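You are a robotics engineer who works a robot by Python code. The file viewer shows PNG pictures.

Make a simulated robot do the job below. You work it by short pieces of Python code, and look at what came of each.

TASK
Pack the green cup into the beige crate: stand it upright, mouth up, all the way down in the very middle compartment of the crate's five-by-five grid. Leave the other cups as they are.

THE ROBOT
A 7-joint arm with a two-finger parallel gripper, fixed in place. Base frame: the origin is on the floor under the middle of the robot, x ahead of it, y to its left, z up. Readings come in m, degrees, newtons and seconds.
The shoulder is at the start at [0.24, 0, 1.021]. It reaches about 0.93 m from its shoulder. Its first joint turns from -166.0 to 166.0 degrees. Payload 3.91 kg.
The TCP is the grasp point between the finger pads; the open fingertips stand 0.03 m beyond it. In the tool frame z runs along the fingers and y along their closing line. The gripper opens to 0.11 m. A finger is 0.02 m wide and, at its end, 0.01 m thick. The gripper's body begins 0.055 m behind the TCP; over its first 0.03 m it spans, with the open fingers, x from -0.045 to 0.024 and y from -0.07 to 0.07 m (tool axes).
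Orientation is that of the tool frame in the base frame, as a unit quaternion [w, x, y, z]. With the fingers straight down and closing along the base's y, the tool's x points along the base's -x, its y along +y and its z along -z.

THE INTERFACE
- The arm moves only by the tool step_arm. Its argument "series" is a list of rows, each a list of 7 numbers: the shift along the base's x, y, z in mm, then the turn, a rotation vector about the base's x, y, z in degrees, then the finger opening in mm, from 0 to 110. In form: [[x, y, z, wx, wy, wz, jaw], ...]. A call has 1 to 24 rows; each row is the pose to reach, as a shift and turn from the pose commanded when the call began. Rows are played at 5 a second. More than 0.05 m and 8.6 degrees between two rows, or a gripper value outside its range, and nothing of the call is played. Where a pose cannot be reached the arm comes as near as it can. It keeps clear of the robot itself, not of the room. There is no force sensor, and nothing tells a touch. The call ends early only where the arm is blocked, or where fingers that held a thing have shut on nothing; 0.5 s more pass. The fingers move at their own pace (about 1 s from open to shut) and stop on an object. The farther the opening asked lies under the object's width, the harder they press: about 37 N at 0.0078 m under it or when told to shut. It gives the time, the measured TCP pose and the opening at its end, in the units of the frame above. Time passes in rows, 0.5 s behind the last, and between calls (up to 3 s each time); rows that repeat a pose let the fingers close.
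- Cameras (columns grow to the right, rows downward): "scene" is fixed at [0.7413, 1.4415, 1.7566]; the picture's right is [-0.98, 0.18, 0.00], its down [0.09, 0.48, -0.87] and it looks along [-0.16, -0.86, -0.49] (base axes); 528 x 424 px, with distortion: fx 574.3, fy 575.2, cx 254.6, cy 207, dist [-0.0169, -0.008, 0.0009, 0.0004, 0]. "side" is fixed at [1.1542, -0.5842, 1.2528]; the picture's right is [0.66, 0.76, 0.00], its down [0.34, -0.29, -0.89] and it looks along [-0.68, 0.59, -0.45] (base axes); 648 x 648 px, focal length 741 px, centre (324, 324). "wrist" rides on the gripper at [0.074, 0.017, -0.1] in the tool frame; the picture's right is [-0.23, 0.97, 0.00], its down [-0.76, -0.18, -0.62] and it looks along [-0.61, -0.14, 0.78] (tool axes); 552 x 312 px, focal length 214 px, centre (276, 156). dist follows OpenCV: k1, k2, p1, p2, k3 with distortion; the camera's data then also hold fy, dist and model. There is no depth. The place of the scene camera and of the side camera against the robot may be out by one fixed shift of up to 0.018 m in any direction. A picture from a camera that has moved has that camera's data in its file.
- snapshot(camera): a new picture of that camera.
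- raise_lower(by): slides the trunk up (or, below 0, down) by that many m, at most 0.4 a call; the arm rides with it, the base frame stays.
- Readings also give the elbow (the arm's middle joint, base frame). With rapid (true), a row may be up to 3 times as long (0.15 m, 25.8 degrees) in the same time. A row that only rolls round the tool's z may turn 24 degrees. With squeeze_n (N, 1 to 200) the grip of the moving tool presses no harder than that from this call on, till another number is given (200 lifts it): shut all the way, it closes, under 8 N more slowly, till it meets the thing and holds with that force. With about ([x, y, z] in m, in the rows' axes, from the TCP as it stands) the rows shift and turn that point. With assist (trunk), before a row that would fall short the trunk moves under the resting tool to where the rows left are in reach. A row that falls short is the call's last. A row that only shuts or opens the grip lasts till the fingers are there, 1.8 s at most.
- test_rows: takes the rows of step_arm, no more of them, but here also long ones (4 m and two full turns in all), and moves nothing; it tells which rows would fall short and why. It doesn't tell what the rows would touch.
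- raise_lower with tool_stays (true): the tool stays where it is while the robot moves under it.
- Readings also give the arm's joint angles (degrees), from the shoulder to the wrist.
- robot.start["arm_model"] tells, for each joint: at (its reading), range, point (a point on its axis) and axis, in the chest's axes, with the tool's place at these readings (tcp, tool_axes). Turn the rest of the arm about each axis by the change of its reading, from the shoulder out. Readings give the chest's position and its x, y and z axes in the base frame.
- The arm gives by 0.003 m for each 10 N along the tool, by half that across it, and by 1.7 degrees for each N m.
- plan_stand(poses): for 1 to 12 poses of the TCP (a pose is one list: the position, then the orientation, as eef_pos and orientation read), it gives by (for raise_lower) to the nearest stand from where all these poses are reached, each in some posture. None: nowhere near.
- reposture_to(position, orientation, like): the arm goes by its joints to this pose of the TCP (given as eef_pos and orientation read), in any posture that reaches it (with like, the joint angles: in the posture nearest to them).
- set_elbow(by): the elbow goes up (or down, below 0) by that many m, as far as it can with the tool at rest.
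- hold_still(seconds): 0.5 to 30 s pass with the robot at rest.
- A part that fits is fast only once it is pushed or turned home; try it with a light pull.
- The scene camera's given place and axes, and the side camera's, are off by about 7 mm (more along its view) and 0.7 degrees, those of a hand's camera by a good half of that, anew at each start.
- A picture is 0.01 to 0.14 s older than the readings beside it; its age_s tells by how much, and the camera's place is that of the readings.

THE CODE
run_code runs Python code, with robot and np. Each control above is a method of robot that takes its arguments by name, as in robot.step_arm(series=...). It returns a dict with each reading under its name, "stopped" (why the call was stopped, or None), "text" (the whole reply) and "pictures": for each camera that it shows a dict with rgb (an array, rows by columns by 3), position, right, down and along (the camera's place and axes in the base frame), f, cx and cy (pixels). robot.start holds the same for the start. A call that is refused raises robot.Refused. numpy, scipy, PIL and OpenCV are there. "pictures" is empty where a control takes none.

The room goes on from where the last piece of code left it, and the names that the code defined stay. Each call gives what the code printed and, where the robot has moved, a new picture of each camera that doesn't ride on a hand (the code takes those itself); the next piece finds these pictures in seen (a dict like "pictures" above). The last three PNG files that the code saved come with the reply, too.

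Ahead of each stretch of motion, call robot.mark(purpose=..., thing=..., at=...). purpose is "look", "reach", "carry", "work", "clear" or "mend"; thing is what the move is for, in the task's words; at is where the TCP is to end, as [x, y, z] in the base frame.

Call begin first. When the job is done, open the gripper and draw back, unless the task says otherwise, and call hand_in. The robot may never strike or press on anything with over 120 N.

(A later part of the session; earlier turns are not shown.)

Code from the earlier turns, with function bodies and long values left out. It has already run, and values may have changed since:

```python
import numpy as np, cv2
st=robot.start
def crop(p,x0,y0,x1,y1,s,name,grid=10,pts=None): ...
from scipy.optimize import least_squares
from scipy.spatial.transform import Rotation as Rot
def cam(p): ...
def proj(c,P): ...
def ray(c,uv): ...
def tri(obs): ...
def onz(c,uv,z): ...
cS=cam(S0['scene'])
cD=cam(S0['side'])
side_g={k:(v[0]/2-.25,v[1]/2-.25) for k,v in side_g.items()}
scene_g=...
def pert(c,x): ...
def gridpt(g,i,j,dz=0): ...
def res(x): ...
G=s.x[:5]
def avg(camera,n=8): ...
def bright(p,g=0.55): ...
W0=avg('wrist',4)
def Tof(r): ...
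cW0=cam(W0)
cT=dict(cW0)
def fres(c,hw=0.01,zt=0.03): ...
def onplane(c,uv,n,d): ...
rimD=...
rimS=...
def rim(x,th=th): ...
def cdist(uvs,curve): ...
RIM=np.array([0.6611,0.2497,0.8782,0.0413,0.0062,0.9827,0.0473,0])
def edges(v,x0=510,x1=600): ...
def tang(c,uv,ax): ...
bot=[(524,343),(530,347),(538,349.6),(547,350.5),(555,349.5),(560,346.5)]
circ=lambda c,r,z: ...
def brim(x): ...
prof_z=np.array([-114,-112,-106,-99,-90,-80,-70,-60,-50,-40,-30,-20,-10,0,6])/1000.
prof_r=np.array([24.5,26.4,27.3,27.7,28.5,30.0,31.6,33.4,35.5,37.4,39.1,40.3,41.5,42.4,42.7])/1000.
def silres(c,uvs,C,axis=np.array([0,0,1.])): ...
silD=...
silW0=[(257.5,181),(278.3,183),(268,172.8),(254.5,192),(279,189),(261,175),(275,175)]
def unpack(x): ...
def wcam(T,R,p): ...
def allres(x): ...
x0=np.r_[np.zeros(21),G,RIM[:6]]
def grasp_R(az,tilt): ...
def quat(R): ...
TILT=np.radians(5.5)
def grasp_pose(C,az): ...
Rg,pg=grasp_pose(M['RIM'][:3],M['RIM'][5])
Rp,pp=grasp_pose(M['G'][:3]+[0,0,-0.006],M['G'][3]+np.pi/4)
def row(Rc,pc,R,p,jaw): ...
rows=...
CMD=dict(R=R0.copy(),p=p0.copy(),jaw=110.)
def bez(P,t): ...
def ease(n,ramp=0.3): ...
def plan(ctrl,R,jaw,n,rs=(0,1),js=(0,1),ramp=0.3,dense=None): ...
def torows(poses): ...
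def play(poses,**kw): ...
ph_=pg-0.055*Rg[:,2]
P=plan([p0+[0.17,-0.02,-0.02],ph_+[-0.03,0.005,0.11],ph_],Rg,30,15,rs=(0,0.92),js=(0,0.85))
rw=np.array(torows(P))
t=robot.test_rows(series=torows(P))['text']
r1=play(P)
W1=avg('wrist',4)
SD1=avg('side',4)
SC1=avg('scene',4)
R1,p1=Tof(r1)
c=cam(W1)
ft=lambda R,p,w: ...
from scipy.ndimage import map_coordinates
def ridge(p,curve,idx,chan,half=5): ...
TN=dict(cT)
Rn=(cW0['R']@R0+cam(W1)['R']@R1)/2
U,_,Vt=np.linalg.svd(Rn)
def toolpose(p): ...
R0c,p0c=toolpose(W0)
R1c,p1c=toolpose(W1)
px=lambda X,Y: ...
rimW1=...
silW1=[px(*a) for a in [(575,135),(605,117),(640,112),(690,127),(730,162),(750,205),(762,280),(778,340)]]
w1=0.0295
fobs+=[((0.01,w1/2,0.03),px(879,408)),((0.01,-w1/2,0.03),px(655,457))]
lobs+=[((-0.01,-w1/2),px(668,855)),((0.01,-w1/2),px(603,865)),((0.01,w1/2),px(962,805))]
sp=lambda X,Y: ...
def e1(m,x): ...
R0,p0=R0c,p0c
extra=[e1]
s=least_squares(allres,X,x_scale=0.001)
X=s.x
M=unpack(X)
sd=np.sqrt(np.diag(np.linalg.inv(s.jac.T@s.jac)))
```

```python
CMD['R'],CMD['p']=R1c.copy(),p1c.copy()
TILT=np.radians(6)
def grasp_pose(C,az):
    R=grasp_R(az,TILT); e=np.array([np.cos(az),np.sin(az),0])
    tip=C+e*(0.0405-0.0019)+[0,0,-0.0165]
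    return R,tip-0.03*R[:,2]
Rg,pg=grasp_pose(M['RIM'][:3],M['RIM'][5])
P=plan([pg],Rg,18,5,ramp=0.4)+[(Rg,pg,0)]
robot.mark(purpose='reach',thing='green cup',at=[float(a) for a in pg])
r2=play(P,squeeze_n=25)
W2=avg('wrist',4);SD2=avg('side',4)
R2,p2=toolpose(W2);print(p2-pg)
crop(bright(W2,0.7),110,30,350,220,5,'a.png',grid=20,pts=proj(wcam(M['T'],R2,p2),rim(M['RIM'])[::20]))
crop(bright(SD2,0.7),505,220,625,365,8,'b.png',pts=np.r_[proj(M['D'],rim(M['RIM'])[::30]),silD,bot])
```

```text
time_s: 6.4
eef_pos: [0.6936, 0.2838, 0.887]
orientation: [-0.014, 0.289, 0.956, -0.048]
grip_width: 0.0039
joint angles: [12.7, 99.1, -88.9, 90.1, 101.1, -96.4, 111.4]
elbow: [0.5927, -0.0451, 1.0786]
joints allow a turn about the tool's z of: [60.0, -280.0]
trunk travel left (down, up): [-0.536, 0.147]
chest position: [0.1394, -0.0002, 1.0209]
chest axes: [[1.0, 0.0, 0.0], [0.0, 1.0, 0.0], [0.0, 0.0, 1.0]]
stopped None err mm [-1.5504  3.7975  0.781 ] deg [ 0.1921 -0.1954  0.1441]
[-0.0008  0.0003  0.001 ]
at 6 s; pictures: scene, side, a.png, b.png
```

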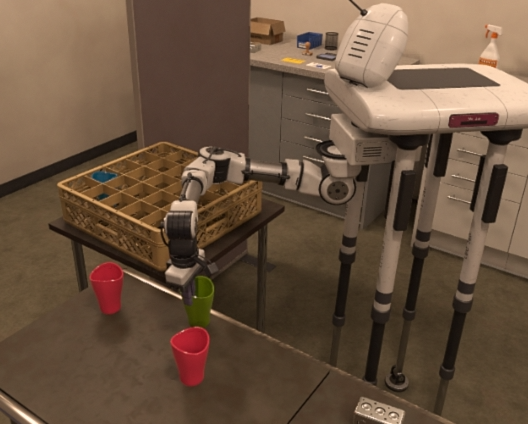

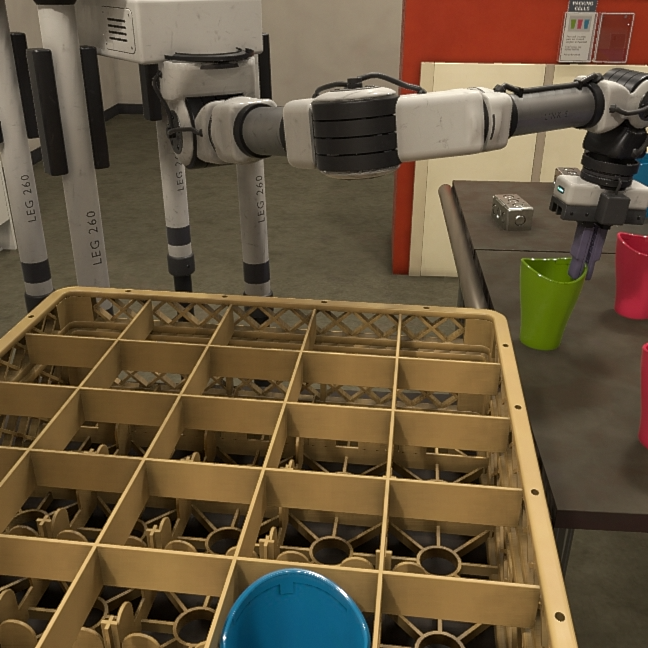

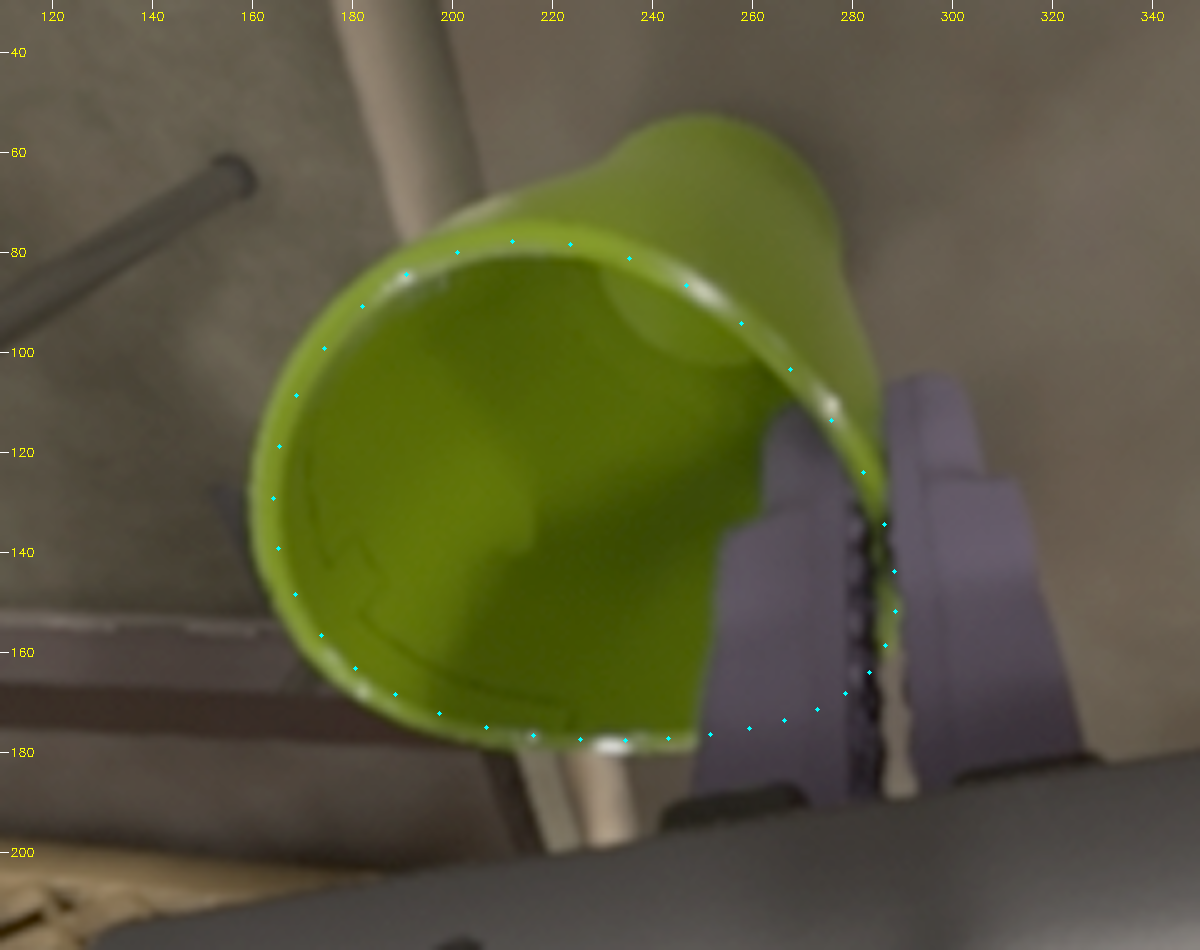

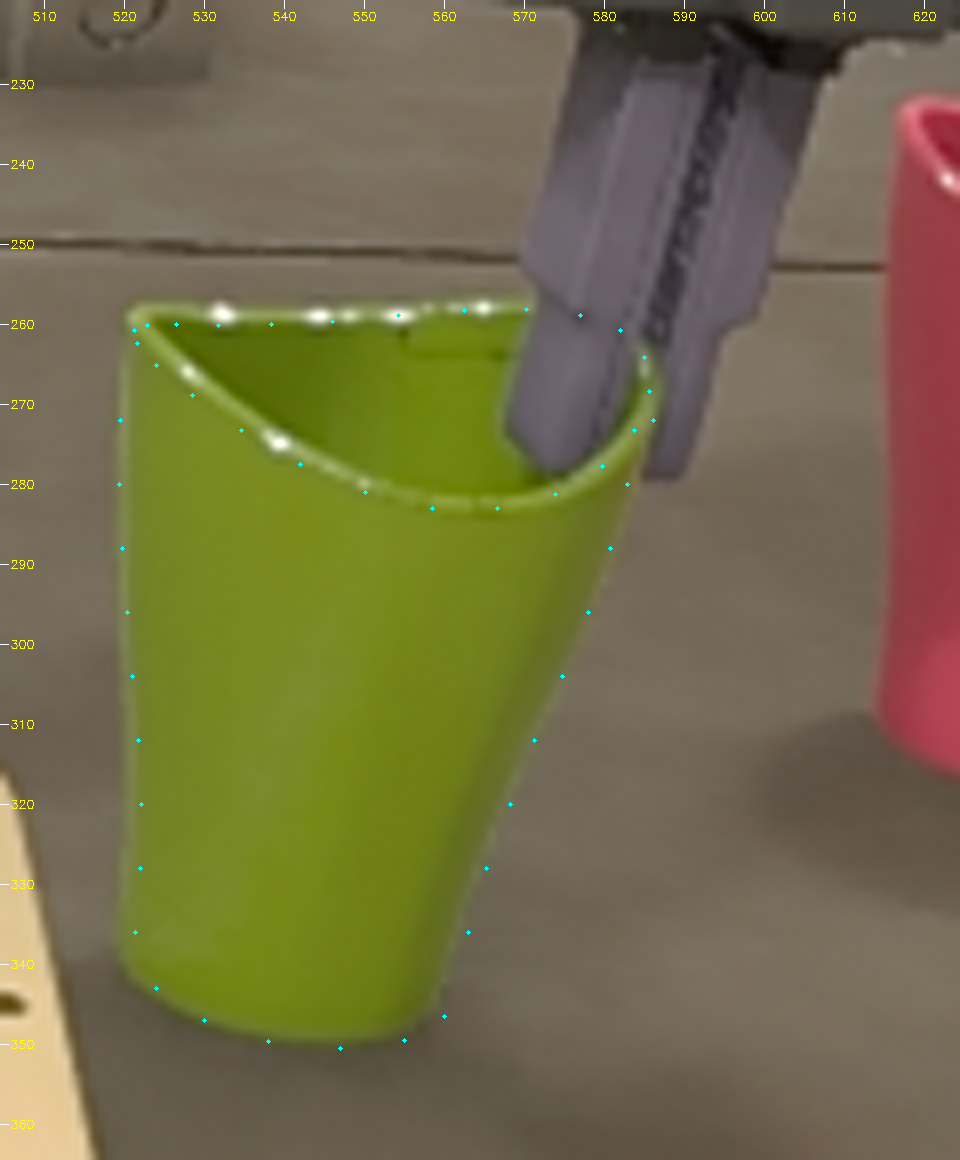

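```python
px=lambda X,Y:(110+X/5-.5,30+Y/5-.5)
rimW2=[px(*a) for a in [(266,500),(276,420),(315,345),(402,275),(470,246),(540,240),(620,252),(705,290),(775,352),(830,406),(868,475),(285,595),(330,660),(362,692),(440,726),(527,741),(610,746),(680,743)]]
silW2=[px(*a) for a in [(620,148),(660,122),(705,114),(760,125),(810,165),(836,215),(850,280),(872,350),(560,180)]]
sp=lambda X,Y:(505+X/8-.5,220+Y/8-.5)
rimD2=[sp(*a) for a in [(136,315),(222,313),(320,316),(400,315),(484,308),(190,372),(280,442),(368,487),(440,502),(510,502),(570,487),(620,450),(650,400)]]
g=SD2['rgb'][...,1].astype(float)-SD2['rgb'][...,2]
silD2=[]
for v in range(284,340,8):
    L,Rr=edges(v); silD2+=[(L,v),(Rr,v)]
RIM0=np.r_[0,0,0,M['RIM'][3:5],0,0.047,0]   # cup frame: x toward the held peak, z up
def cupfit(R,p,rw,sw,rd,sd_,y0):
    def f(y):
        Rc=R@Rot.from_rotvec(y[3:6]).as_matrix(); C=p+R@y[:3]; pts=rim(RIM0)@Rc.T+C; c=wcam(M['T'],R,p)
        return np.r_[cdist(rw,proj(c,pts))/0.8,silres(c,sw,C,Rc[:,2])/0.001,cdist(rd,proj(M['D'],pts)+y[6:8])/0.4,silres(M['D'],np.array(sd_)-y[6:8],C,Rc[:,2])/0.0006,y[6:8]/1.0]
    s=least_squares(f,y0,x_scale=[.001]*3+[.01]*3+[1,1]); return s.x,s.cost
y0=np.r_[R2.T@(M['RIM'][:3]-p2),Rot.from_matrix(R2.T@Rot.from_rotvec([0,0,M['RIM'][5]]).as_matrix()).as_rotvec(),0,0]
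Y,cost=cupfit(R2,p2,rimW2,silW2,rimD2,silD2,y0); print(y0,Y,cost)
Rtc=Rot.from_rotvec(Y[3:6]).as_matrix(); print(Rtc,'axis in base',(R2@Rtc)[:,2])
def place_R(Y,az):
    a=Rot.from_rotvec(Y[3:6]).as_matrix()[:,2]
    e=np.array([0,0.012,0.01])-Y[:3]; e-=a*(a@e); rad=np.linalg.norm(e); e/=rad
    E=np.array([np.cos(az),np.sin(az),0]);U=np.array([0,0,1.])
    return np.stack([E,np.cross(U,E),U],1)@np.stack([e,np.cross(a,e),a],1).T,rad
az=M['G'][3]+np.pi/4; Rp,rad=place_R(Y,az); print(rad,Rp)
E=np.array([np.cos(az),np.sin(az),0])
Cfin=M['G'][:3]+[0,0,-0.005]-0.0012*E
pp=Cfin-Rp@Y[:3]; ph2=pp+[0,0,0.137]; print(pp,ph2)
a=CMD['p']
P=plan([a+[0,0,0.12],a+[0,0.0,0.27],(a+ph2)/2*[1,1,0]+[0,0,1.12],ph2+[0,0,0.085],ph2+[0,0,0.05],ph2],Rp,0,24,rs=(0.08,0.9),ramp=0.25)
for R,p,j in P: print(p,(p+R@(Y[:3]-0.114*Rtc[:,2])))
rw=np.array(torows(P)); print(np.linalg.norm(np.diff(rw[:,:3],axis=0),axis=1).max(),np.linalg.norm(np.diff(rw[:,3:6],axis=0),axis=1).max())
print(robot.test_rows(series=torows(P))['text'])
```

```text
[-0.0009 -0.0399  0.0184  2.1681  2.1697 -0.1077  0.      0.    ] [-0.0002 -0.0394  0.0164  2.1757  2.207  -0.0821 -0.1978  0.7536] 7.82918612208841
[[-0.0145  0.9999 -0.0077]
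 [ 0.9977  0.014  -0.0667]
 [-0.0666 -0.0086 -0.9977]] axis in base [0.0266 0.0231 0.9994]
0.05168962628112756 [[ 0.0595  0.996  -0.0671]
 [ 0.9982 -0.0599 -0.0037]
 [-0.0077 -0.0667 -0.9977]]
[ 0.7748 -0.325   0.9126] [ 0.7748 -0.325   1.0496]
[0.6952 0.28   0.8914] [0.6694 0.2428 0.7652]
[0.6952 0.2799 0.9064] [0.6694 0.2427 0.7803]
[0.6953 0.2788 0.9303] [0.6696 0.2416 0.8042]
[0.6959 0.2744 0.9612] [0.6695 0.2378 0.835 ]
[0.6974 0.2627 0.9955] [0.6691 0.2278 0.8692]
[0.7003 0.241  1.0276] [0.6701 0.2081 0.9013]
[0.7042 0.2115 1.0532] [0.6723 0.1807 0.9268]
[0.7087 0.1774 1.0722] [0.6751 0.1488 0.9457]
[0.7135 0.141  1.0863] [0.6785 0.1147 0.9597]
[0.7184 0.1034 1.0967] [0.6821 0.0795 0.97  ]
[0.7234 0.0652 1.1044] [0.686  0.0437 0.9775]
[0.7285 0.0266 1.1099] [0.6901 0.0076 0.983 ]
[ 0.7336 -0.0122  1.1138] [ 0.6944 -0.0286  0.9867]
[ 0.7388 -0.0512  1.1162] [ 0.6988 -0.0649  0.9891]
[ 0.7439 -0.0901  1.1174] [ 0.7035 -0.1012  0.9902]
[ 0.749  -0.1291  1.1174] [ 0.7083 -0.1375  0.99  ]
[ 0.7542 -0.1681  1.116 ] [ 0.7133 -0.1737  0.9886]
[ 0.7593 -0.207   1.1132] [ 0.7184 -0.2099  0.9856]
[ 0.7643 -0.2454  1.1084] [ 0.7237 -0.2456  0.9807]
[ 0.769  -0.2806  1.1006] [ 0.7286 -0.2784  0.9728]
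[ 0.7727 -0.3088  1.0881] [ 0.7324 -0.3066  0.9604]
[ 0.7746 -0.3231  1.0696] [ 0.7342 -0.3209  0.9418]
[ 0.7748 -0.325   1.0547] [ 0.7345 -0.3229  0.927 ]
[ 0.7748 -0.325   1.0496] [ 0.7345 -0.3229  0.9218]
39.33644738530656 3.7004386743614748
every row is in reach
at 6 s; pictures: scene, side
```

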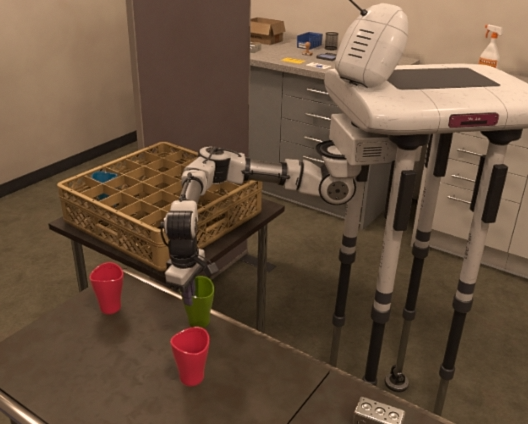

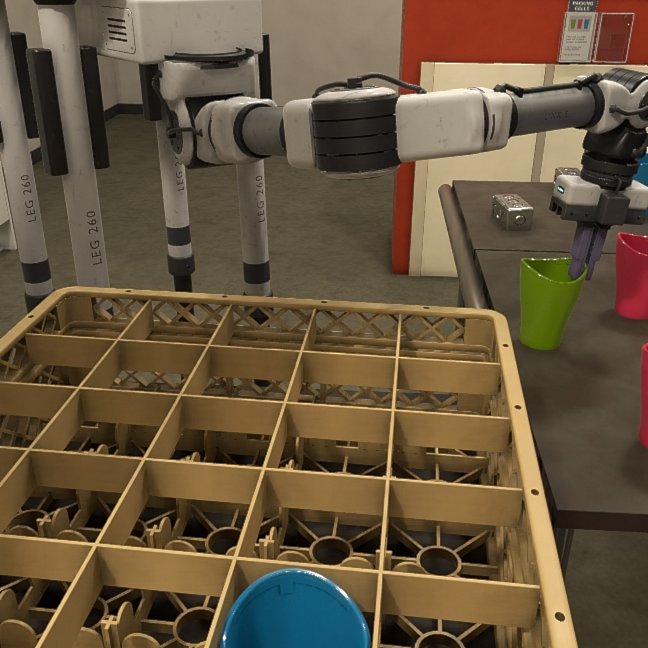

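```python
robot.mark(purpose='carry',thing='green cup',at=[float(a) for a in pp])
r3=play(P)
W3=avg('wrist',4);SD3=avg('side',4);SC3=avg('scene',4)
R3,p3=toolpose(W3);print(p3-CMD['p'],np.degrees(Rot.from_matrix(R3@CMD['R'].T).as_rotvec()))
allg=np.array([gridpt(M['G'],i,j) for i in range(4) for j in range(4)])
cuprim=lambda R,p,Y:(rim(RIM0)@Rot.from_rotvec(Y[3:6]).as_matrix().T+Y[:3])@R.T+p
c=wcam(M['T'],R3,p3)
crop(bright(W3,0.8),90,0,450,220,4,'a.png',grid=20,pts=np.r_[proj(c,allg),proj(c,cuprim(R3,p3,Y)[::20])])
print(proj(c,allg))
crop(bright(SD3,0.8),110,170,330,490,4,'b.png',grid=20,pts=np.r_[proj(M['D'],cuprim(R3,p3,Y)[::20]),proj(M['D'],allg),proj(M['D'],ft(R3,p3,0.004))])
```

```text
time_s: 10.5
eef_pos: [0.763, -0.2223, 1.1118]
orientation: [-0.022, 0.697, 0.716, -0.027]
grip_width: 0.0
joint angles: [57.3, 114.1, -77.3, 63.1, 107.5, -115.3, 100.5]
elbow: [0.4431, -0.2562, 1.1744]
joints allow a turn about the tool's z of: [70.0, -270.0]
trunk travel left (down, up): [-0.536, 0.147]
chest position: [0.1394, -0.0002, 1.021]
chest axes: [[1.0, 0.0, 0.0], [0.0, 1.0, 0.0], [0.0, 0.0, 1.0]]
stopped in row 19: the held thing left the tool; the commanded pose is now the measured one
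stopped stopped in row 19: the held thing left the tool; the commanded pose is now the measured one err mm [-11.8288 102.7428  62.2195] deg [0.0916 0.1492 4.9637]
[-0.014   0.1011  0.061 ] [0.2556 0.2084 4.8077]
[[263.6753 -42.9902]
 [224.0968  35.3195]
 [196.7714  89.3853]
 [176.7718 128.9564]
 [326.661   18.3002]
 [280.7033  78.6173]
 [247.7413 121.8782]
 [222.9456 154.4213]
 [376.0726  66.382 ]
 [326.9353 113.9797]
 [290.5853 149.1909]
 [262.6056 176.2939]
 [415.8713 105.1096]
 [365.4055 143.4052]
 [327.103  172.4707]
 [297.0394 195.2841]]
at 11 s; pictures: scene, side, a.png, b.png
```

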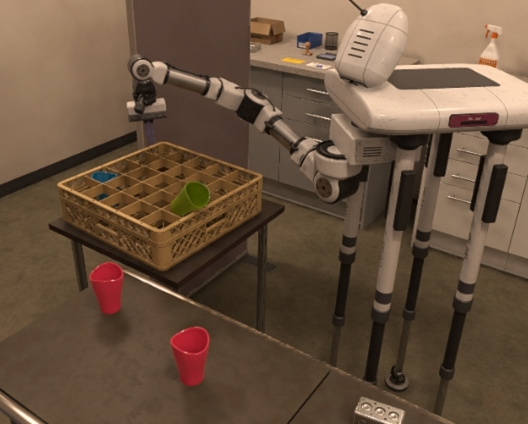

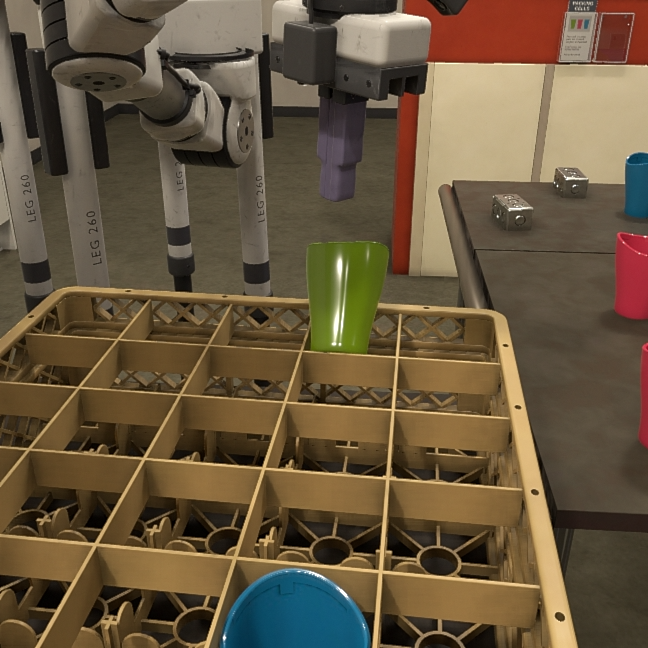

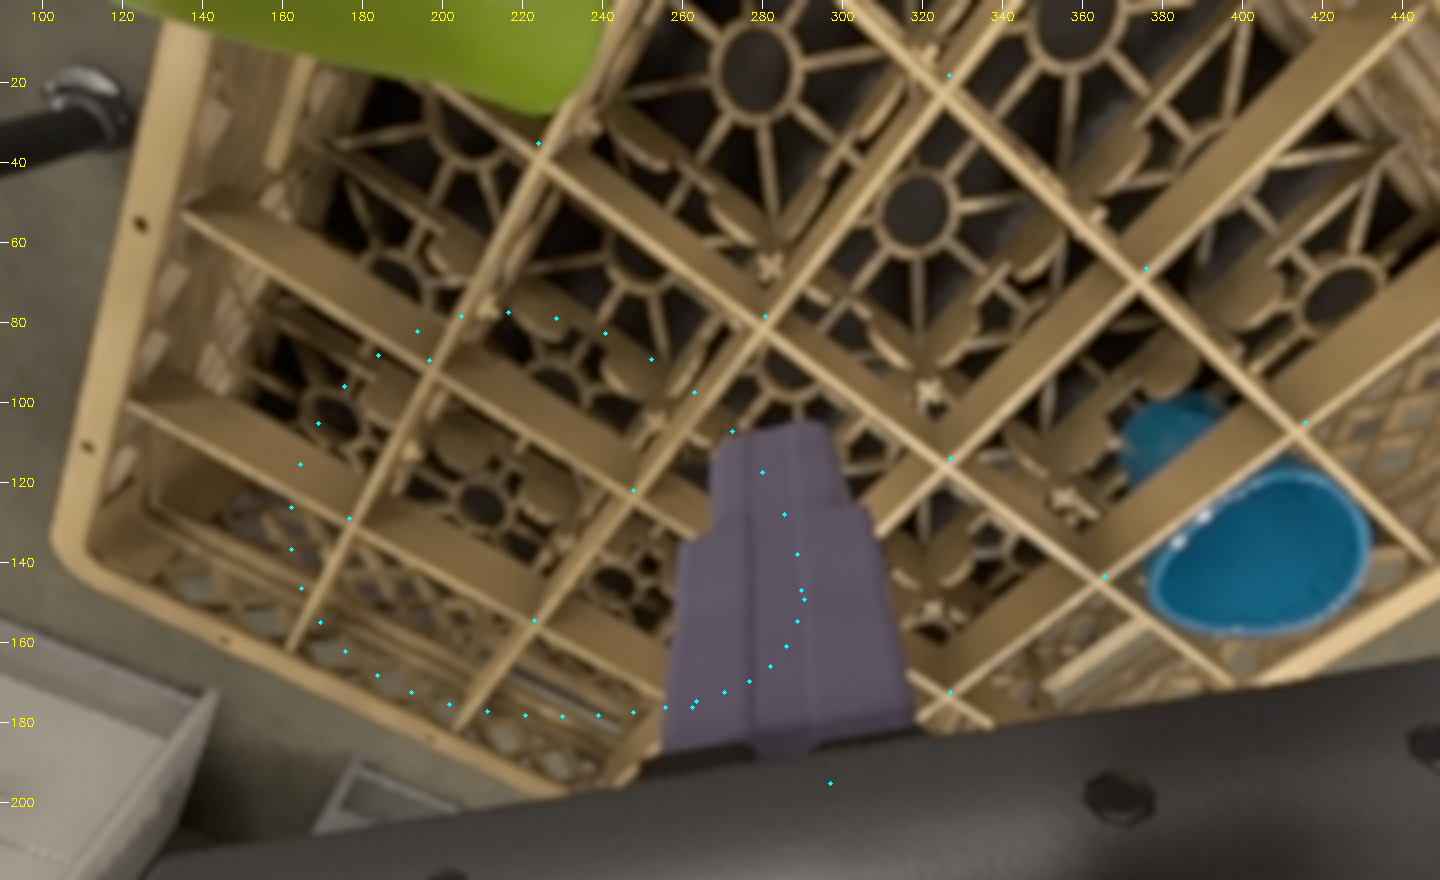

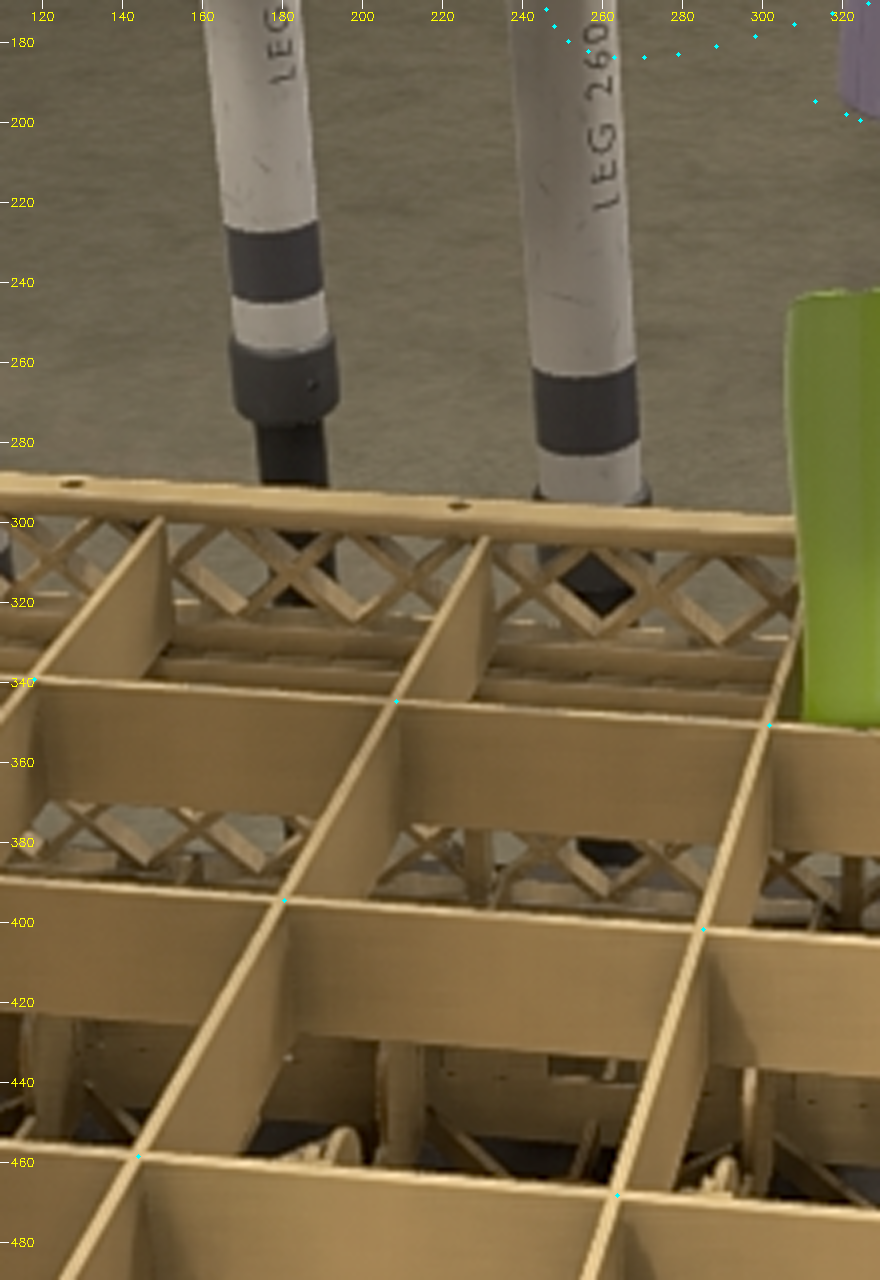

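```python
crop(bright(SC3,0.7),160,170,225,225,18,'a.png',grid=5)
crop(bright(SD3,0.8),290,150,410,370,6,'b.png')
crop(bright(W3,0.8),60,0,280,70,6,'c.png')
print(proj(M['D'],ft(R3,p3,0.0)))
```

```text
[[322.7081 198.7597]
 [315.104  195.5121]
 [322.7081 198.7597]
 [330.4612 202.0708]
 [341.255  193.9074]
 [333.6305 190.7714]
 [341.255  193.9074]
 [349.0258 197.1036]]
at 11 s; pictures: a.png, b.png, c.png
```

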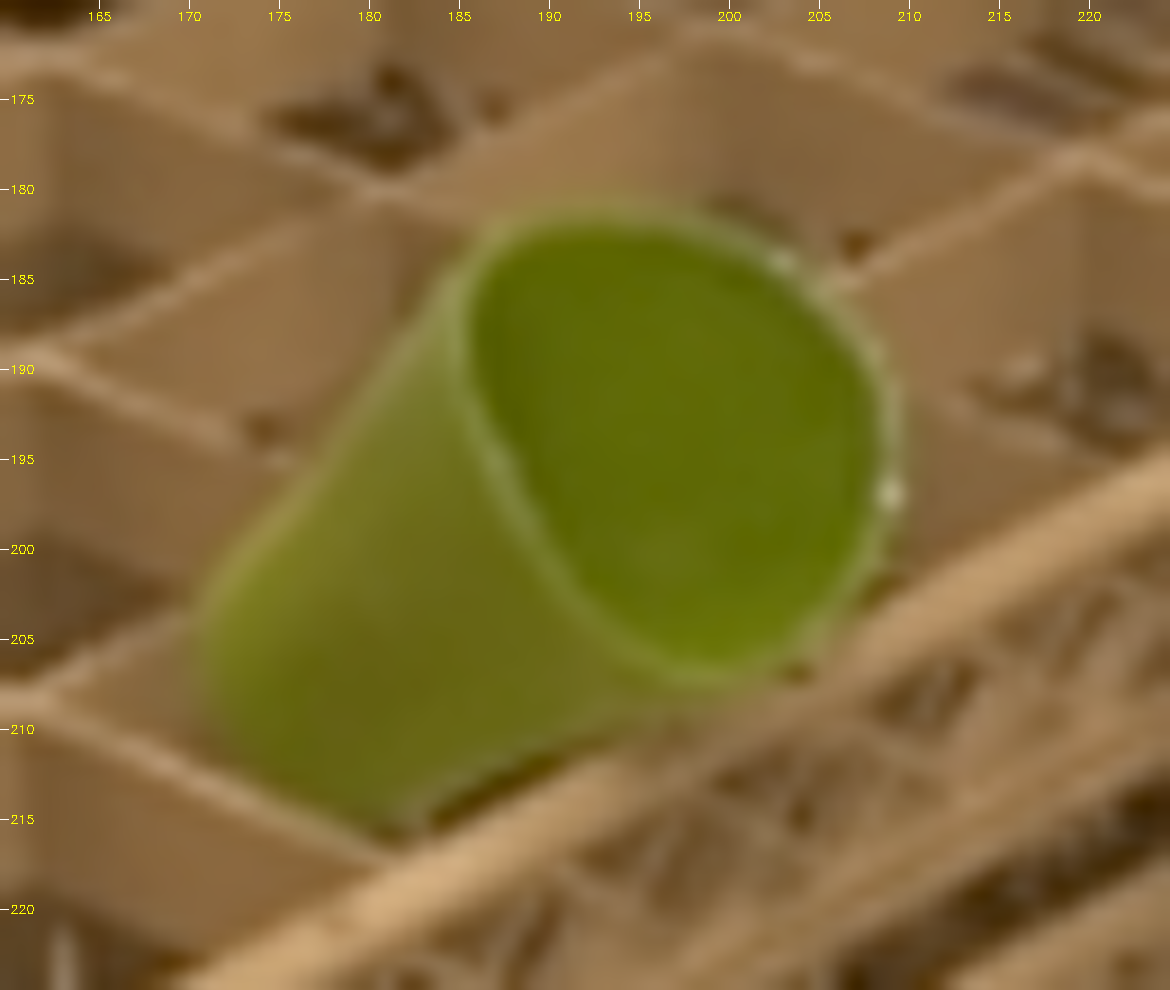

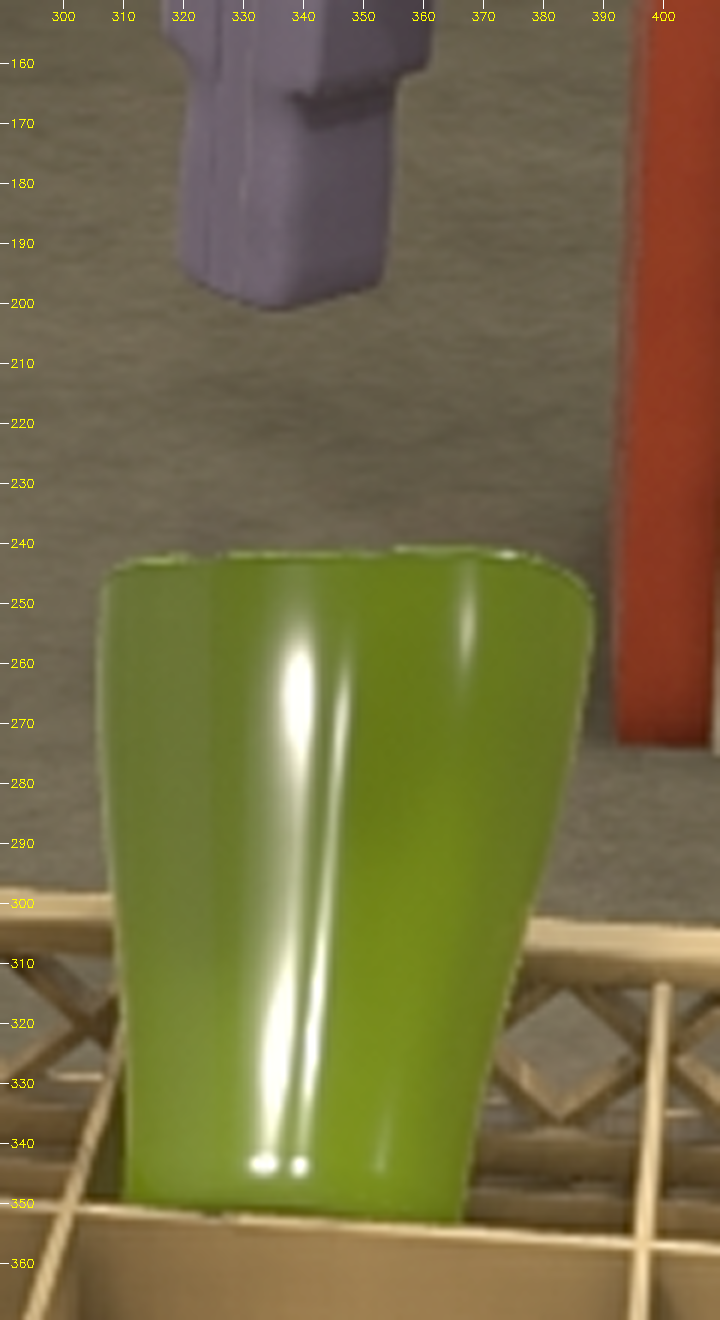

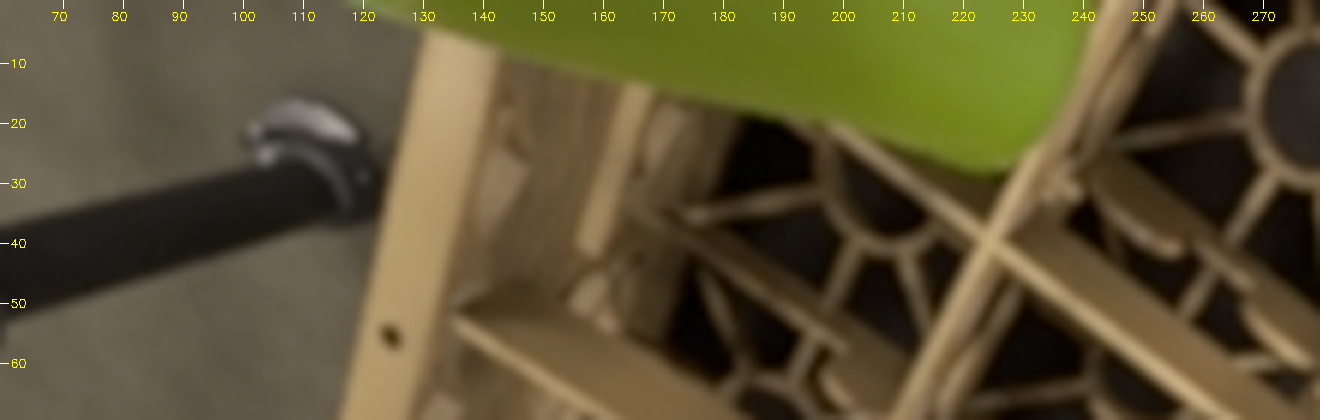

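```python
px=lambda X,Y:(90+X/4-.5,Y/4-.5)
w3g={(0,1):px(540,163),(0,2):px(430,370),(0,3):px(349,524),(1,0):px(944,92),(1,1):px(763,327),(1,2):px(632,495),(1,3):px(534,623),(2,0):px(1141,280),(2,1):px(946,467),(3,0):px(1297,431),(3,1):px(1099,583),(3,2):px(946,696)}
sp=lambda X,Y:(290+X/6-.5,150+Y/6-.5)
def e3(m,x):
    r=[];c=wcam(m['T'],R3,p3)
    for k,uv in w3g.items(): r+=list((proj(c,gridpt(m['G'],*k))[0]-uv)/0.6)
    r+=list((proj(m['D'],p3+R3@[0,0,0.03])[0]-(336.1,195.6))/0.6)
    return r
extra=[e1,e3]
s=least_squares(allres,X,x_scale=0.001); X=s.x; M=unpack(X)
sd=np.sqrt(np.diag(np.linalg.inv(s.jac.T@s.jac)))
print(s.cost,len(s.fun),M['G'],np.degrees(M['G'][3]),M['RIM'],sd[21:32]); print(X[:21]); print(np.round(e3(M,X),1)); print(np.round(e1(M,X),1));print(M['T']['t'])
RIM0=np.r_[0,0,0,M['RIM'][3:5],0,0.047,0]
q=lambda X,Y:(160+X/18-.5,170+Y/18-.5)
rimS3=[q(*a) for a in [(460,300),(500,235),(600,210),(700,222),(780,260),(860,335),(890,420),(890,493),(865,570),(810,637),(710,677),(640,660),(570,590),(500,465),(465,380)]]
silS3=[q(*a) for a in [(400,340),(320,450),(250,530),(197,620),(205,710),(270,790),(370,826),(460,780),(560,735)]]
silD3=[sp(*a) for a in [(97,660),(101,780),(113,900),(122,1020),(126,1140),(589,700),(560,820),(527,940),(494,1040),(468,1160)]]
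rimD3=[sp(*a) for a in [(110,575),(175,559),(300,557),(400,554),(508,555),(570,577),(588,605)]]
silW3=[(60+a/6-.5,b/6-.5) for a,b in [(380,15),(500,50),(640,84),(780,112),(900,152),(980,175)]]
def f(y):
    Rc=Rot.from_rotvec(y[3:6]).as_matrix(); C=y[:3]; pts=rim(RIM0)@Rc.T+C
    return np.r_[cdist(rimS3,proj(M['S'],pts))/0.4,silres(M['S'],silS3,C,Rc[:,2])/0.002,cdist(rimD3,proj(M['D'],pts))/0.7,silres(M['D'],silD3,C,Rc[:,2])/0.0006,silres(wcam(M['T'],R3,p3),silW3,C,Rc[:,2])/0.001]
ga=M['G'][3]; uu=np.array([np.cos(ga),np.sin(ga),0]); vv=np.array([np.sin(ga),-np.cos(ga),0])
best=None
for ph in(0,0.8,1.6,2.4):
    s=least_squares(f,np.r_[0.64,-0.08,0.96,(Rot.from_rotvec(vv*0.9)*Rot.from_rotvec([0,0,ph])).as_rotvec()],x_scale=[.001]*3+[.01]*3,diff_step=1e-4)
    Rc=Rot.from_rotvec(s.x[3:]).as_matrix(); print(s.cost,s.x[:3],Rc[:,2],np.degrees(np.arccos(Rc[2,2])),np.degrees(np.arctan2(Rc[1,2],Rc[0,2])),'peak',Rc[:,0])
    if best is None or s.cost<best.cost: best=s
C3=best.x[:3];Rc3=Rot.from_rotvec(best.x[3:]).as_matrix(); print(np.round(best.fun,1))
b=C3-0.114*Rc3[:,2]-gridpt(M['G'],-0.5,0.5); print('foot in cell',b@uu,b@vv,b[2])
```

```text
29061.348063958798 207 [ 0.7495 -0.3303  0.927  -1.1715  0.0873] -67.12042102769243 [0.7826 0.259  0.6853 0.1319 0.317  2.6077 0.047  0.    ] [0.0004 0.0007 0.0007 0.0014 0.0003 0.0003 0.0009 0.0028 0.0004 0.003
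 0.004 ]
[-0.0159  0.0525 -0.0087 -0.0273 -0.0759  0.0286 -0.0543 -0.0996 -0.0042
  0.1052 -0.0474 -0.3984 -0.0917 -0.0616 -0.0168  0.0041  0.0022  0.003
 -0.1154 -0.0859  0.1743]
[ 21.8 -18.   -2.9 -15.1 -22.9 -11.4  30.3  11.1  13.9  -0.1  -2.   -3.5
 -17.   -4.1   3.6  16.8  -0.6   4.2 -20.8  15.4 -17.5   3.4 -18.6  -1.7
 -42.   22.6]
[ -2.8   2.9   6.    4.   -1.8 -10.2  -9.3   2.5  13.2  19.1 -14.    3.1
  13.4   3.6  -8.2  10.4   3.5  -6.4  -9.5  43.2  39.4  33.9  23.4  11.1
   3.2  -3.4  -4.8  46.5 -14.1  26.  -12.3  54.9  -9.3  17.  -16.6  -3.1
   9.4]
[ 0.078   0.0162 -0.0965]
8533.704735135547 [ 0.6666 -0.1141  0.9646] [-0.9927  0.0984  0.0697] 86.00304408071199 174.34086840587688 peak [0.091  0.2319 0.9685]
23990.08449486266 [ 0.6996 -0.1066  0.9674] [-0.5256  0.5961  0.607 ] 52.629634280137424 131.40175344952314 peak [ 0.6214  0.7563 -0.2047]
5559.732008060311 [ 0.7175 -0.0937  1.009 ] [-0.5659  0.6525  0.5039] 59.738933727659514 130.93412647022078 peak [ 0.4463  0.7564 -0.4782]
6436.379448708346 [ 0.7383 -0.0765  0.9892] [-0.2013  0.9562  0.2126] 77.7227791019876 101.89133005589558 peak [-0.3453  0.1339 -0.9289]
[ 16.   19.2  12.7   2.3  -9.  -24.2  24.9  15.4   4.2  -7.2 -16.5 -16.4
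  -8.5  -5.1   7.1   4.6  -2.   -2.6   2.6   9.9  17.4  23.1  24.2  28.3
 -28.7 -13.5  16.1 -31.6  -8.8   1.9   2.7 -30.6 -19.9  -9.    1.5  10.2
  27.4  18.6   7.9  -3.9  -5.3   7.3   8.    8.4   9.2  12.3  13.8]
foot in cell 0.03770223921745073 -0.005702165617657385 0.024610600742879463
at 11 s; pictures: none, as the robot has not moved
```

```python
f1obs=[(P_,(510+a/8-.5,160+b/8-.5)) for P_,(a,b) in [((-0.0095,-w1/2,0.03),(562,670)),((0.0095,w1/2,0.03),(682,642)),((0.0095,-w1/2-0.008,0.03),(461,628)),((-0.0095,w1/2+0.008,0.03),(785,682))]]
def e1(m,x):
    r=[];R=R1c;p=p1c
    c=wcam(m['T'],R,p)
    r+=list(cdist(rimW1,proj(c,rim(m['RIM'])))/0.8)+list(silres(c,silW1,m['RIM'][:3])/0.0015)
    for P,uv in f1obs: r+=list((proj(m['D'],p+R@P)[0]-uv)/0.8)
    r+=list((proj(m['S'],p+R@[0,w1/2+0.008,0.03])[0]-(150+400/12-.5,220+866/12-.5))/0.6)
    return r
extra=[e1,e3]
s=least_squares(allres,x0,x_scale=0.001); X=s.x; M=unpack(X)
sd=np.sqrt(np.diag(np.linalg.inv(s.jac.T@s.jac)))
print(s.cost,len(s.fun),M['G'],np.degrees(M['G'][3]),M['RIM'],sd[21:32]); print(X[:21]); print(np.round(e3(M,X),1)); print(np.round(e1(M,X),1));print(M['T']['t'])
RIM0=np.r_[0,0,0,M['RIM'][3:5],0,0.047,0]
ga=M['G'][3]; uu=np.array([np.cos(ga),np.sin(ga),0]); vv=np.array([np.sin(ga),-np.cos(ga),0])
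best=None
for ph in(0.1,0.8,1.6,2.4):
    s=least_squares(f,np.r_[0.64,-0.08,0.96,(Rot.from_rotvec(vv*0.9)*Rot.from_rotvec([0,0,ph])).as_rotvec()],x_scale=[.001]*3+[.01]*3,diff_step=1e-4)
    Rc=Rot.from_rotvec(s.x[3:]).as_matrix(); print(s.cost,s.x[:3],Rc[:,2],np.degrees(np.arccos(Rc[2,2])),np.degrees(np.arctan2(Rc[1,2],Rc[0,2])),'peak',Rc[:,0])
    if best is None or s.cost<best.cost: best=s
C3=best.x[:3];Rc3=Rot.from_rotvec(best.x[3:]).as_matrix(); print(np.round(best.fun,1))
b=C3-0.114*Rc3[:,2]-gridpt(M['G'],-0.5,0.5); print('foot in cell',b@uu,b@vv,b[2])
```

```text
52.7120512701466 207 [ 0.7343 -0.3264  0.9033 -0.8452  0.0916] -48.4239383145238 [0.6718 0.2451 0.8724 0.0412 0.0059 0.9768 0.047  0.    ] [0.0005 0.0006 0.0007 0.0015 0.0003 0.0003 0.0003 0.0004 0.0002 0.0003
 0.0246]
[ 0.0051 -0.0029 -0.0003 -0.0089  0.0171 -0.0019 -0.     -0.0007 -0.0044
  0.004  -0.0002 -0.0047  0.0067 -0.0046 -0.0061 -0.0013 -0.0029 -0.0013
  0.0059 -0.0072  0.0059]
[-0.3 -2.8  0.1 -0.6  0.4  0.2  0.4 -0.4  0.1  0.   0.1  0.9 -0.3  1.1
 -0.2  0.   0.1 -0.1  0.4  0.7 -0.1  0.   0.4  0.7  0.7  0.1]
[ 0.5  0.  -0.7 -0.5  0.   0.5  0.1  0.1  0.3  0.1  0.5  0.5  0.1 -0.9
 -1.6 -1.  -0.2  1.7  1.4  0.3  0.8  0.7  0.5  0.5  0.5 -0.  -0.1  0.5
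 -0.4 -0.4 -0.9  1.4 -0.4 -1.2 -0.6  0.6  0.5]
[ 0.0726  0.0111 -0.1009]
16.611848148217437 [ 0.6361 -0.0974  0.9643] [-0.4959  0.5593  0.6642] 48.37596190562785 131.56227288431413 peak [0.8067 0.5799 0.1139]
16.611836905274572 [ 0.6361 -0.0974  0.9643] [-0.4959  0.5593  0.6642] 48.37572039774686 131.56210797702795 peak [0.8067 0.5799 0.114 ]
16.611816084587115 [ 0.6361 -0.0974  0.9643] [-0.4959  0.5593  0.6642] 48.37518740561772 131.56153163981807 peak [0.8067 0.5799 0.114 ]
16.611803385685853 [ 0.6361 -0.0974  0.9643] [-0.4959  0.5593  0.6643] 48.37411042679228 131.56098239886236 peak [-0.8068 -0.5798 -0.1141]
[-0.2 -1.  -0.6 -0.7 -0.3 -0.7 -0.6 -0.9 -1.2 -1.  -0.7 -0.6  0.7  1.5
  0.4  0.   0.  -0.  -0.3  0.3  0.4  1.2  0.4 -0.4  0.4 -0.3 -0.7 -0.7
  0.1  0.6  0.8  0.4 -0.2 -0.6 -0.2 -0.2  2.1  0.9  1.1 -0.   0.6  1.6
  1.4  1.   0.7  2.   1.4]
foot in cell 0.03196139014645368 0.01316980489903123 -0.014776480104082501
at 11 s; pictures: none, as the robot has not moved
```

```python
AM=st['arm_model']; chest=np.array(r3['chest position'])
def fk(q):
    R=np.eye(3);t=np.zeros(3);pts=[];axs=[]
    for i in range(7):
        a=R@np.array(AM['axis'][i]);a/=np.linalg.norm(a);p=R@np.array(AM['point'][i])+t;pts.append(p+chest);axs.append(a)
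        Q=Rot.from_rotvec(a*np.radians(q[i]-AM['at'][i])).as_matrix();R=Q@R;t=Q@(t-p)+p
    return R@np.array(AM['tool_axes']).T,R@np.array(AM['tcp'])+t+chest,np.array(pts),np.array(axs)
lim=np.array(AM['range'])
def ik(q,R,p):
    q=np.array(q,float)
    for it in range(60):
        Rq,pq,pts,axs=fk(q);e=np.r_[p-pq,Rot.from_matrix(R@Rq.T).as_rotvec()]
        J=np.r_[np.cross(axs,pq-pts).T,axs.T]; dq=np.linalg.pinv(J)@e*0.5
        bad=((q<=lim[:,0])&(dq<0))|((q>=lim[:,1])&(dq>0))
        if bad.any(): J[:,bad]=0; dq=np.linalg.pinv(J)@e*0.5
        q=np.clip(q+np.degrees(dq),lim[:,0],lim[:,1])
    return q,np.linalg.norm(e)
def sim(q,poses,every=2):
    for i,(R,p,j) in enumerate(poses):
        q,e=ik(q,R,p)
        if i%every==0 or i==len(poses)-1: print(i,p,np.round(q),'elbow',np.round(fk(q)[2][3],3),round(e,4))
    return q
CMD['R'],CMD['p'],CMD['jaw']=R3.copy(),p3.copy(),0.
OVER=0.016
def outer_pose(C,ax):
    z=-ax; y=np.cross(ax,[0,0,1.]); y/=np.linalg.norm(y)
    R=np.stack([np.cross(y,z),y,z],1); return R,C+ax*(0.0072-OVER+0.03)
Rg2,pg2=outer_pose(C3,Rc3[:,2]); print(Rg2,pg2)
pre=pg2+0.03*Rc3[:,2]
P=plan([CMD['p']+[-0.08,0.085,0.0],pre+[-0.005,0.005,0.07],pre],Rg2,106,13,rs=(0,1),js=(0,0.6),ramp=0.25)
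rw=np.array(torows(P)); print(np.linalg.norm(np.diff(rw[:,:3],axis=0),axis=1).max(),np.linalg.norm(np.diff(rw[:,3:6],axis=0),axis=1).max())
q=sim(r3['joint angles'],P+[(Rg2,pg2,106)])
def Rdown(az): return grasp_R(az,0)
for azd in (ga+np.pi/4,ga+3*np.pi/4):
    Gc=M['G'][:3]
    rest=[(Rg2,pg2,106),(Rdown(ga+np.pi/2),pg2+[0.02,-0.03,0.09],0),(Rdown(azd),Gc+[0,0,0.16],0),(Rdown(azd),Gc+[0,0,0.015],0)]
    print(robot.test_rows(series=torows(P+rest))['text']); sim(q,rest,1)
```

```text
[[-0.4407  0.7483  0.4959]
 [ 0.497   0.6634 -0.5593]
 [-0.7475 -0.     -0.6643]] [ 0.6256 -0.0855  0.9784]
25.14509884569289 5.9173531527494205
0 [ 0.7567 -0.2196  1.1105] [  59.  114.  -77.   66.  107. -115.  101.] elbow [ 0.438 -0.259  1.176] 0.0
2 [ 0.7291 -0.1905  1.1083] [  64.  116.  -74.   82.  106. -111.  104.] elbow [ 0.409 -0.274  1.185] 0.0
4 [ 0.6947 -0.1547  1.1004] [  70.  117.  -70.   98.  103. -108.  108.] elbow [ 0.381 -0.284  1.196] 0.0
6 [ 0.6613 -0.1203  1.0855] [  73.  119.  -67.  113.  100. -105.  111.] elbow [ 0.362 -0.286  1.205] 0.0
8 [ 0.631  -0.0893  1.0602] [  74.  120.  -66.  127.   95. -103.  115.] elbow [ 0.354 -0.285  1.213] 0.0
10 [ 0.6119 -0.07    1.0208] [  73.  121.  -70.  139.   86. -101.  120.] elbow [ 0.36  -0.279  1.218] 0.0
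12 [ 0.6107 -0.0688  0.9983] [ 72. 122. -74. 143.  80. -99. 122.] elbow [ 0.366 -0.276  1.218] 0.0
13 [ 0.6256 -0.0855  0.9784] [ 72. 120. -80. 142.  75. -97. 121.] elbow [ 0.366 -0.283  1.208] 0.0
every row is in reach
0 [ 0.6256 -0.0855  0.9784] [ 72. 120. -80. 142.  75. -97. 121.] elbow [ 0.366 -0.283  1.208] 0.0
1 [ 0.6456 -0.1155  1.0684] [  75.  114.  -68.  106.  119. -103.   87.] elbow [ 0.353 -0.306  1.177] 0.0
2 [ 0.7343 -0.3264  1.0633] [  69.  113.  -84.   66.  110. -104.   94.] elbow [ 0.388 -0.296  1.167] 0.0
3 [ 0.7343 -0.3264  0.9183] [ 73. 103. -90.  79. 103. -92.  99.] elbow [ 0.373 -0.326  1.102] 0.0
every row is in reach
0 [ 0.6256 -0.0855  0.9784] [ 72. 120. -80. 142.  75. -97. 121.] elbow [ 0.366 -0.283  1.208] 0.0
1 [ 0.6456 -0.1155  1.0684] [  75.  114.  -68.  106.  119. -103.   87.] elbow [ 0.353 -0.306  1.177] 0.0
2 [ 0.7343 -0.3264  1.0633] [  68.  106.  -73.   66.   98. -112.    6.] elbow [ 0.401 -0.305  1.13 ] 0.0
3 [ 0.7343 -0.3264  0.9183] [  73.   94.  -79.   79.   92. -101.   10.] elbow [ 0.38  -0.332  1.053] 0.0
at 11 s; pictures: scene, side
```

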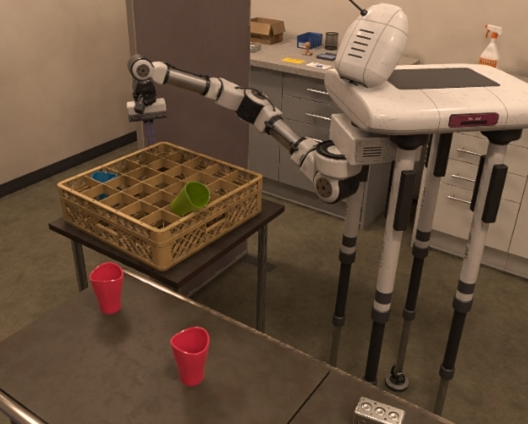

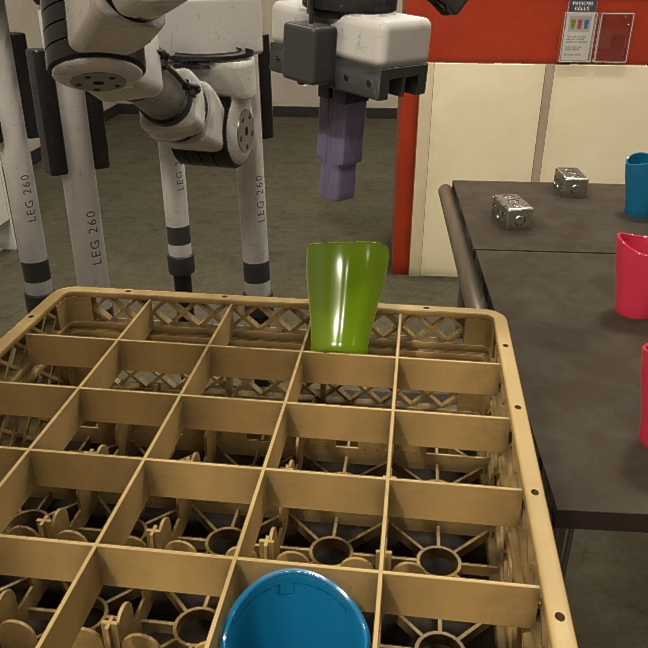

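```python
robot.mark(purpose='mend',thing='green cup',at=[float(a) for a in pg2])
r4=play(P)
W4=avg('wrist',4);SD4=avg('side',4);SC4=avg('scene',4)
R4,p4=toolpose(W4);print(p4-CMD['p'],np.degrees(Rot.from_matrix(R4@CMD['R'].T).as_rotvec()))
c=wcam(M['T'],R4,p4); pts=rim(RIM0)@Rc3.T+C3
crop(bright(W4,0.8),160,20,420,220,5,'a.png',grid=20,pts=np.r_[proj(c,pts[::20]),proj(c,ft(R4,p4,0.106))])
crop(bright(SD4,0.8),270,160,430,370,6,'b.png',grid=20,pts=np.r_[proj(M['D'],pts[::20]),proj(M['D'],ft(R4,p4,0.106))])
```

```text
time_s: 13.5
eef_pos: [0.6114, -0.0657, 0.9984]
orientation: [0.375, 0.374, 0.831, -0.169]
grip_width: 0.1063
joint angles: [70.1, 118.1, -73.9, 142.9, 78.5, -103.4, 121.6]
elbow: [0.3785, -0.2845, 1.1967]
joints allow a turn about the tool's z of: [50.0, -20.0]
trunk travel left (down, up): [-0.536, 0.147]
chest position: [0.1394, -0.0002, 1.0212]
chest axes: [[1.0, 0.0, 0.0], [0.0, 1.0, -0.0001], [0.0, 0.0001, 1.0]]
stopped None err mm [0.717  3.0585 0.1002] deg [-0.1727 -0.124  -0.0319]
[-0.      0.0012  0.0003] [-0.106  -0.1098 -0.0811]
at 14 s; pictures: scene, side, a.png, b.png
```

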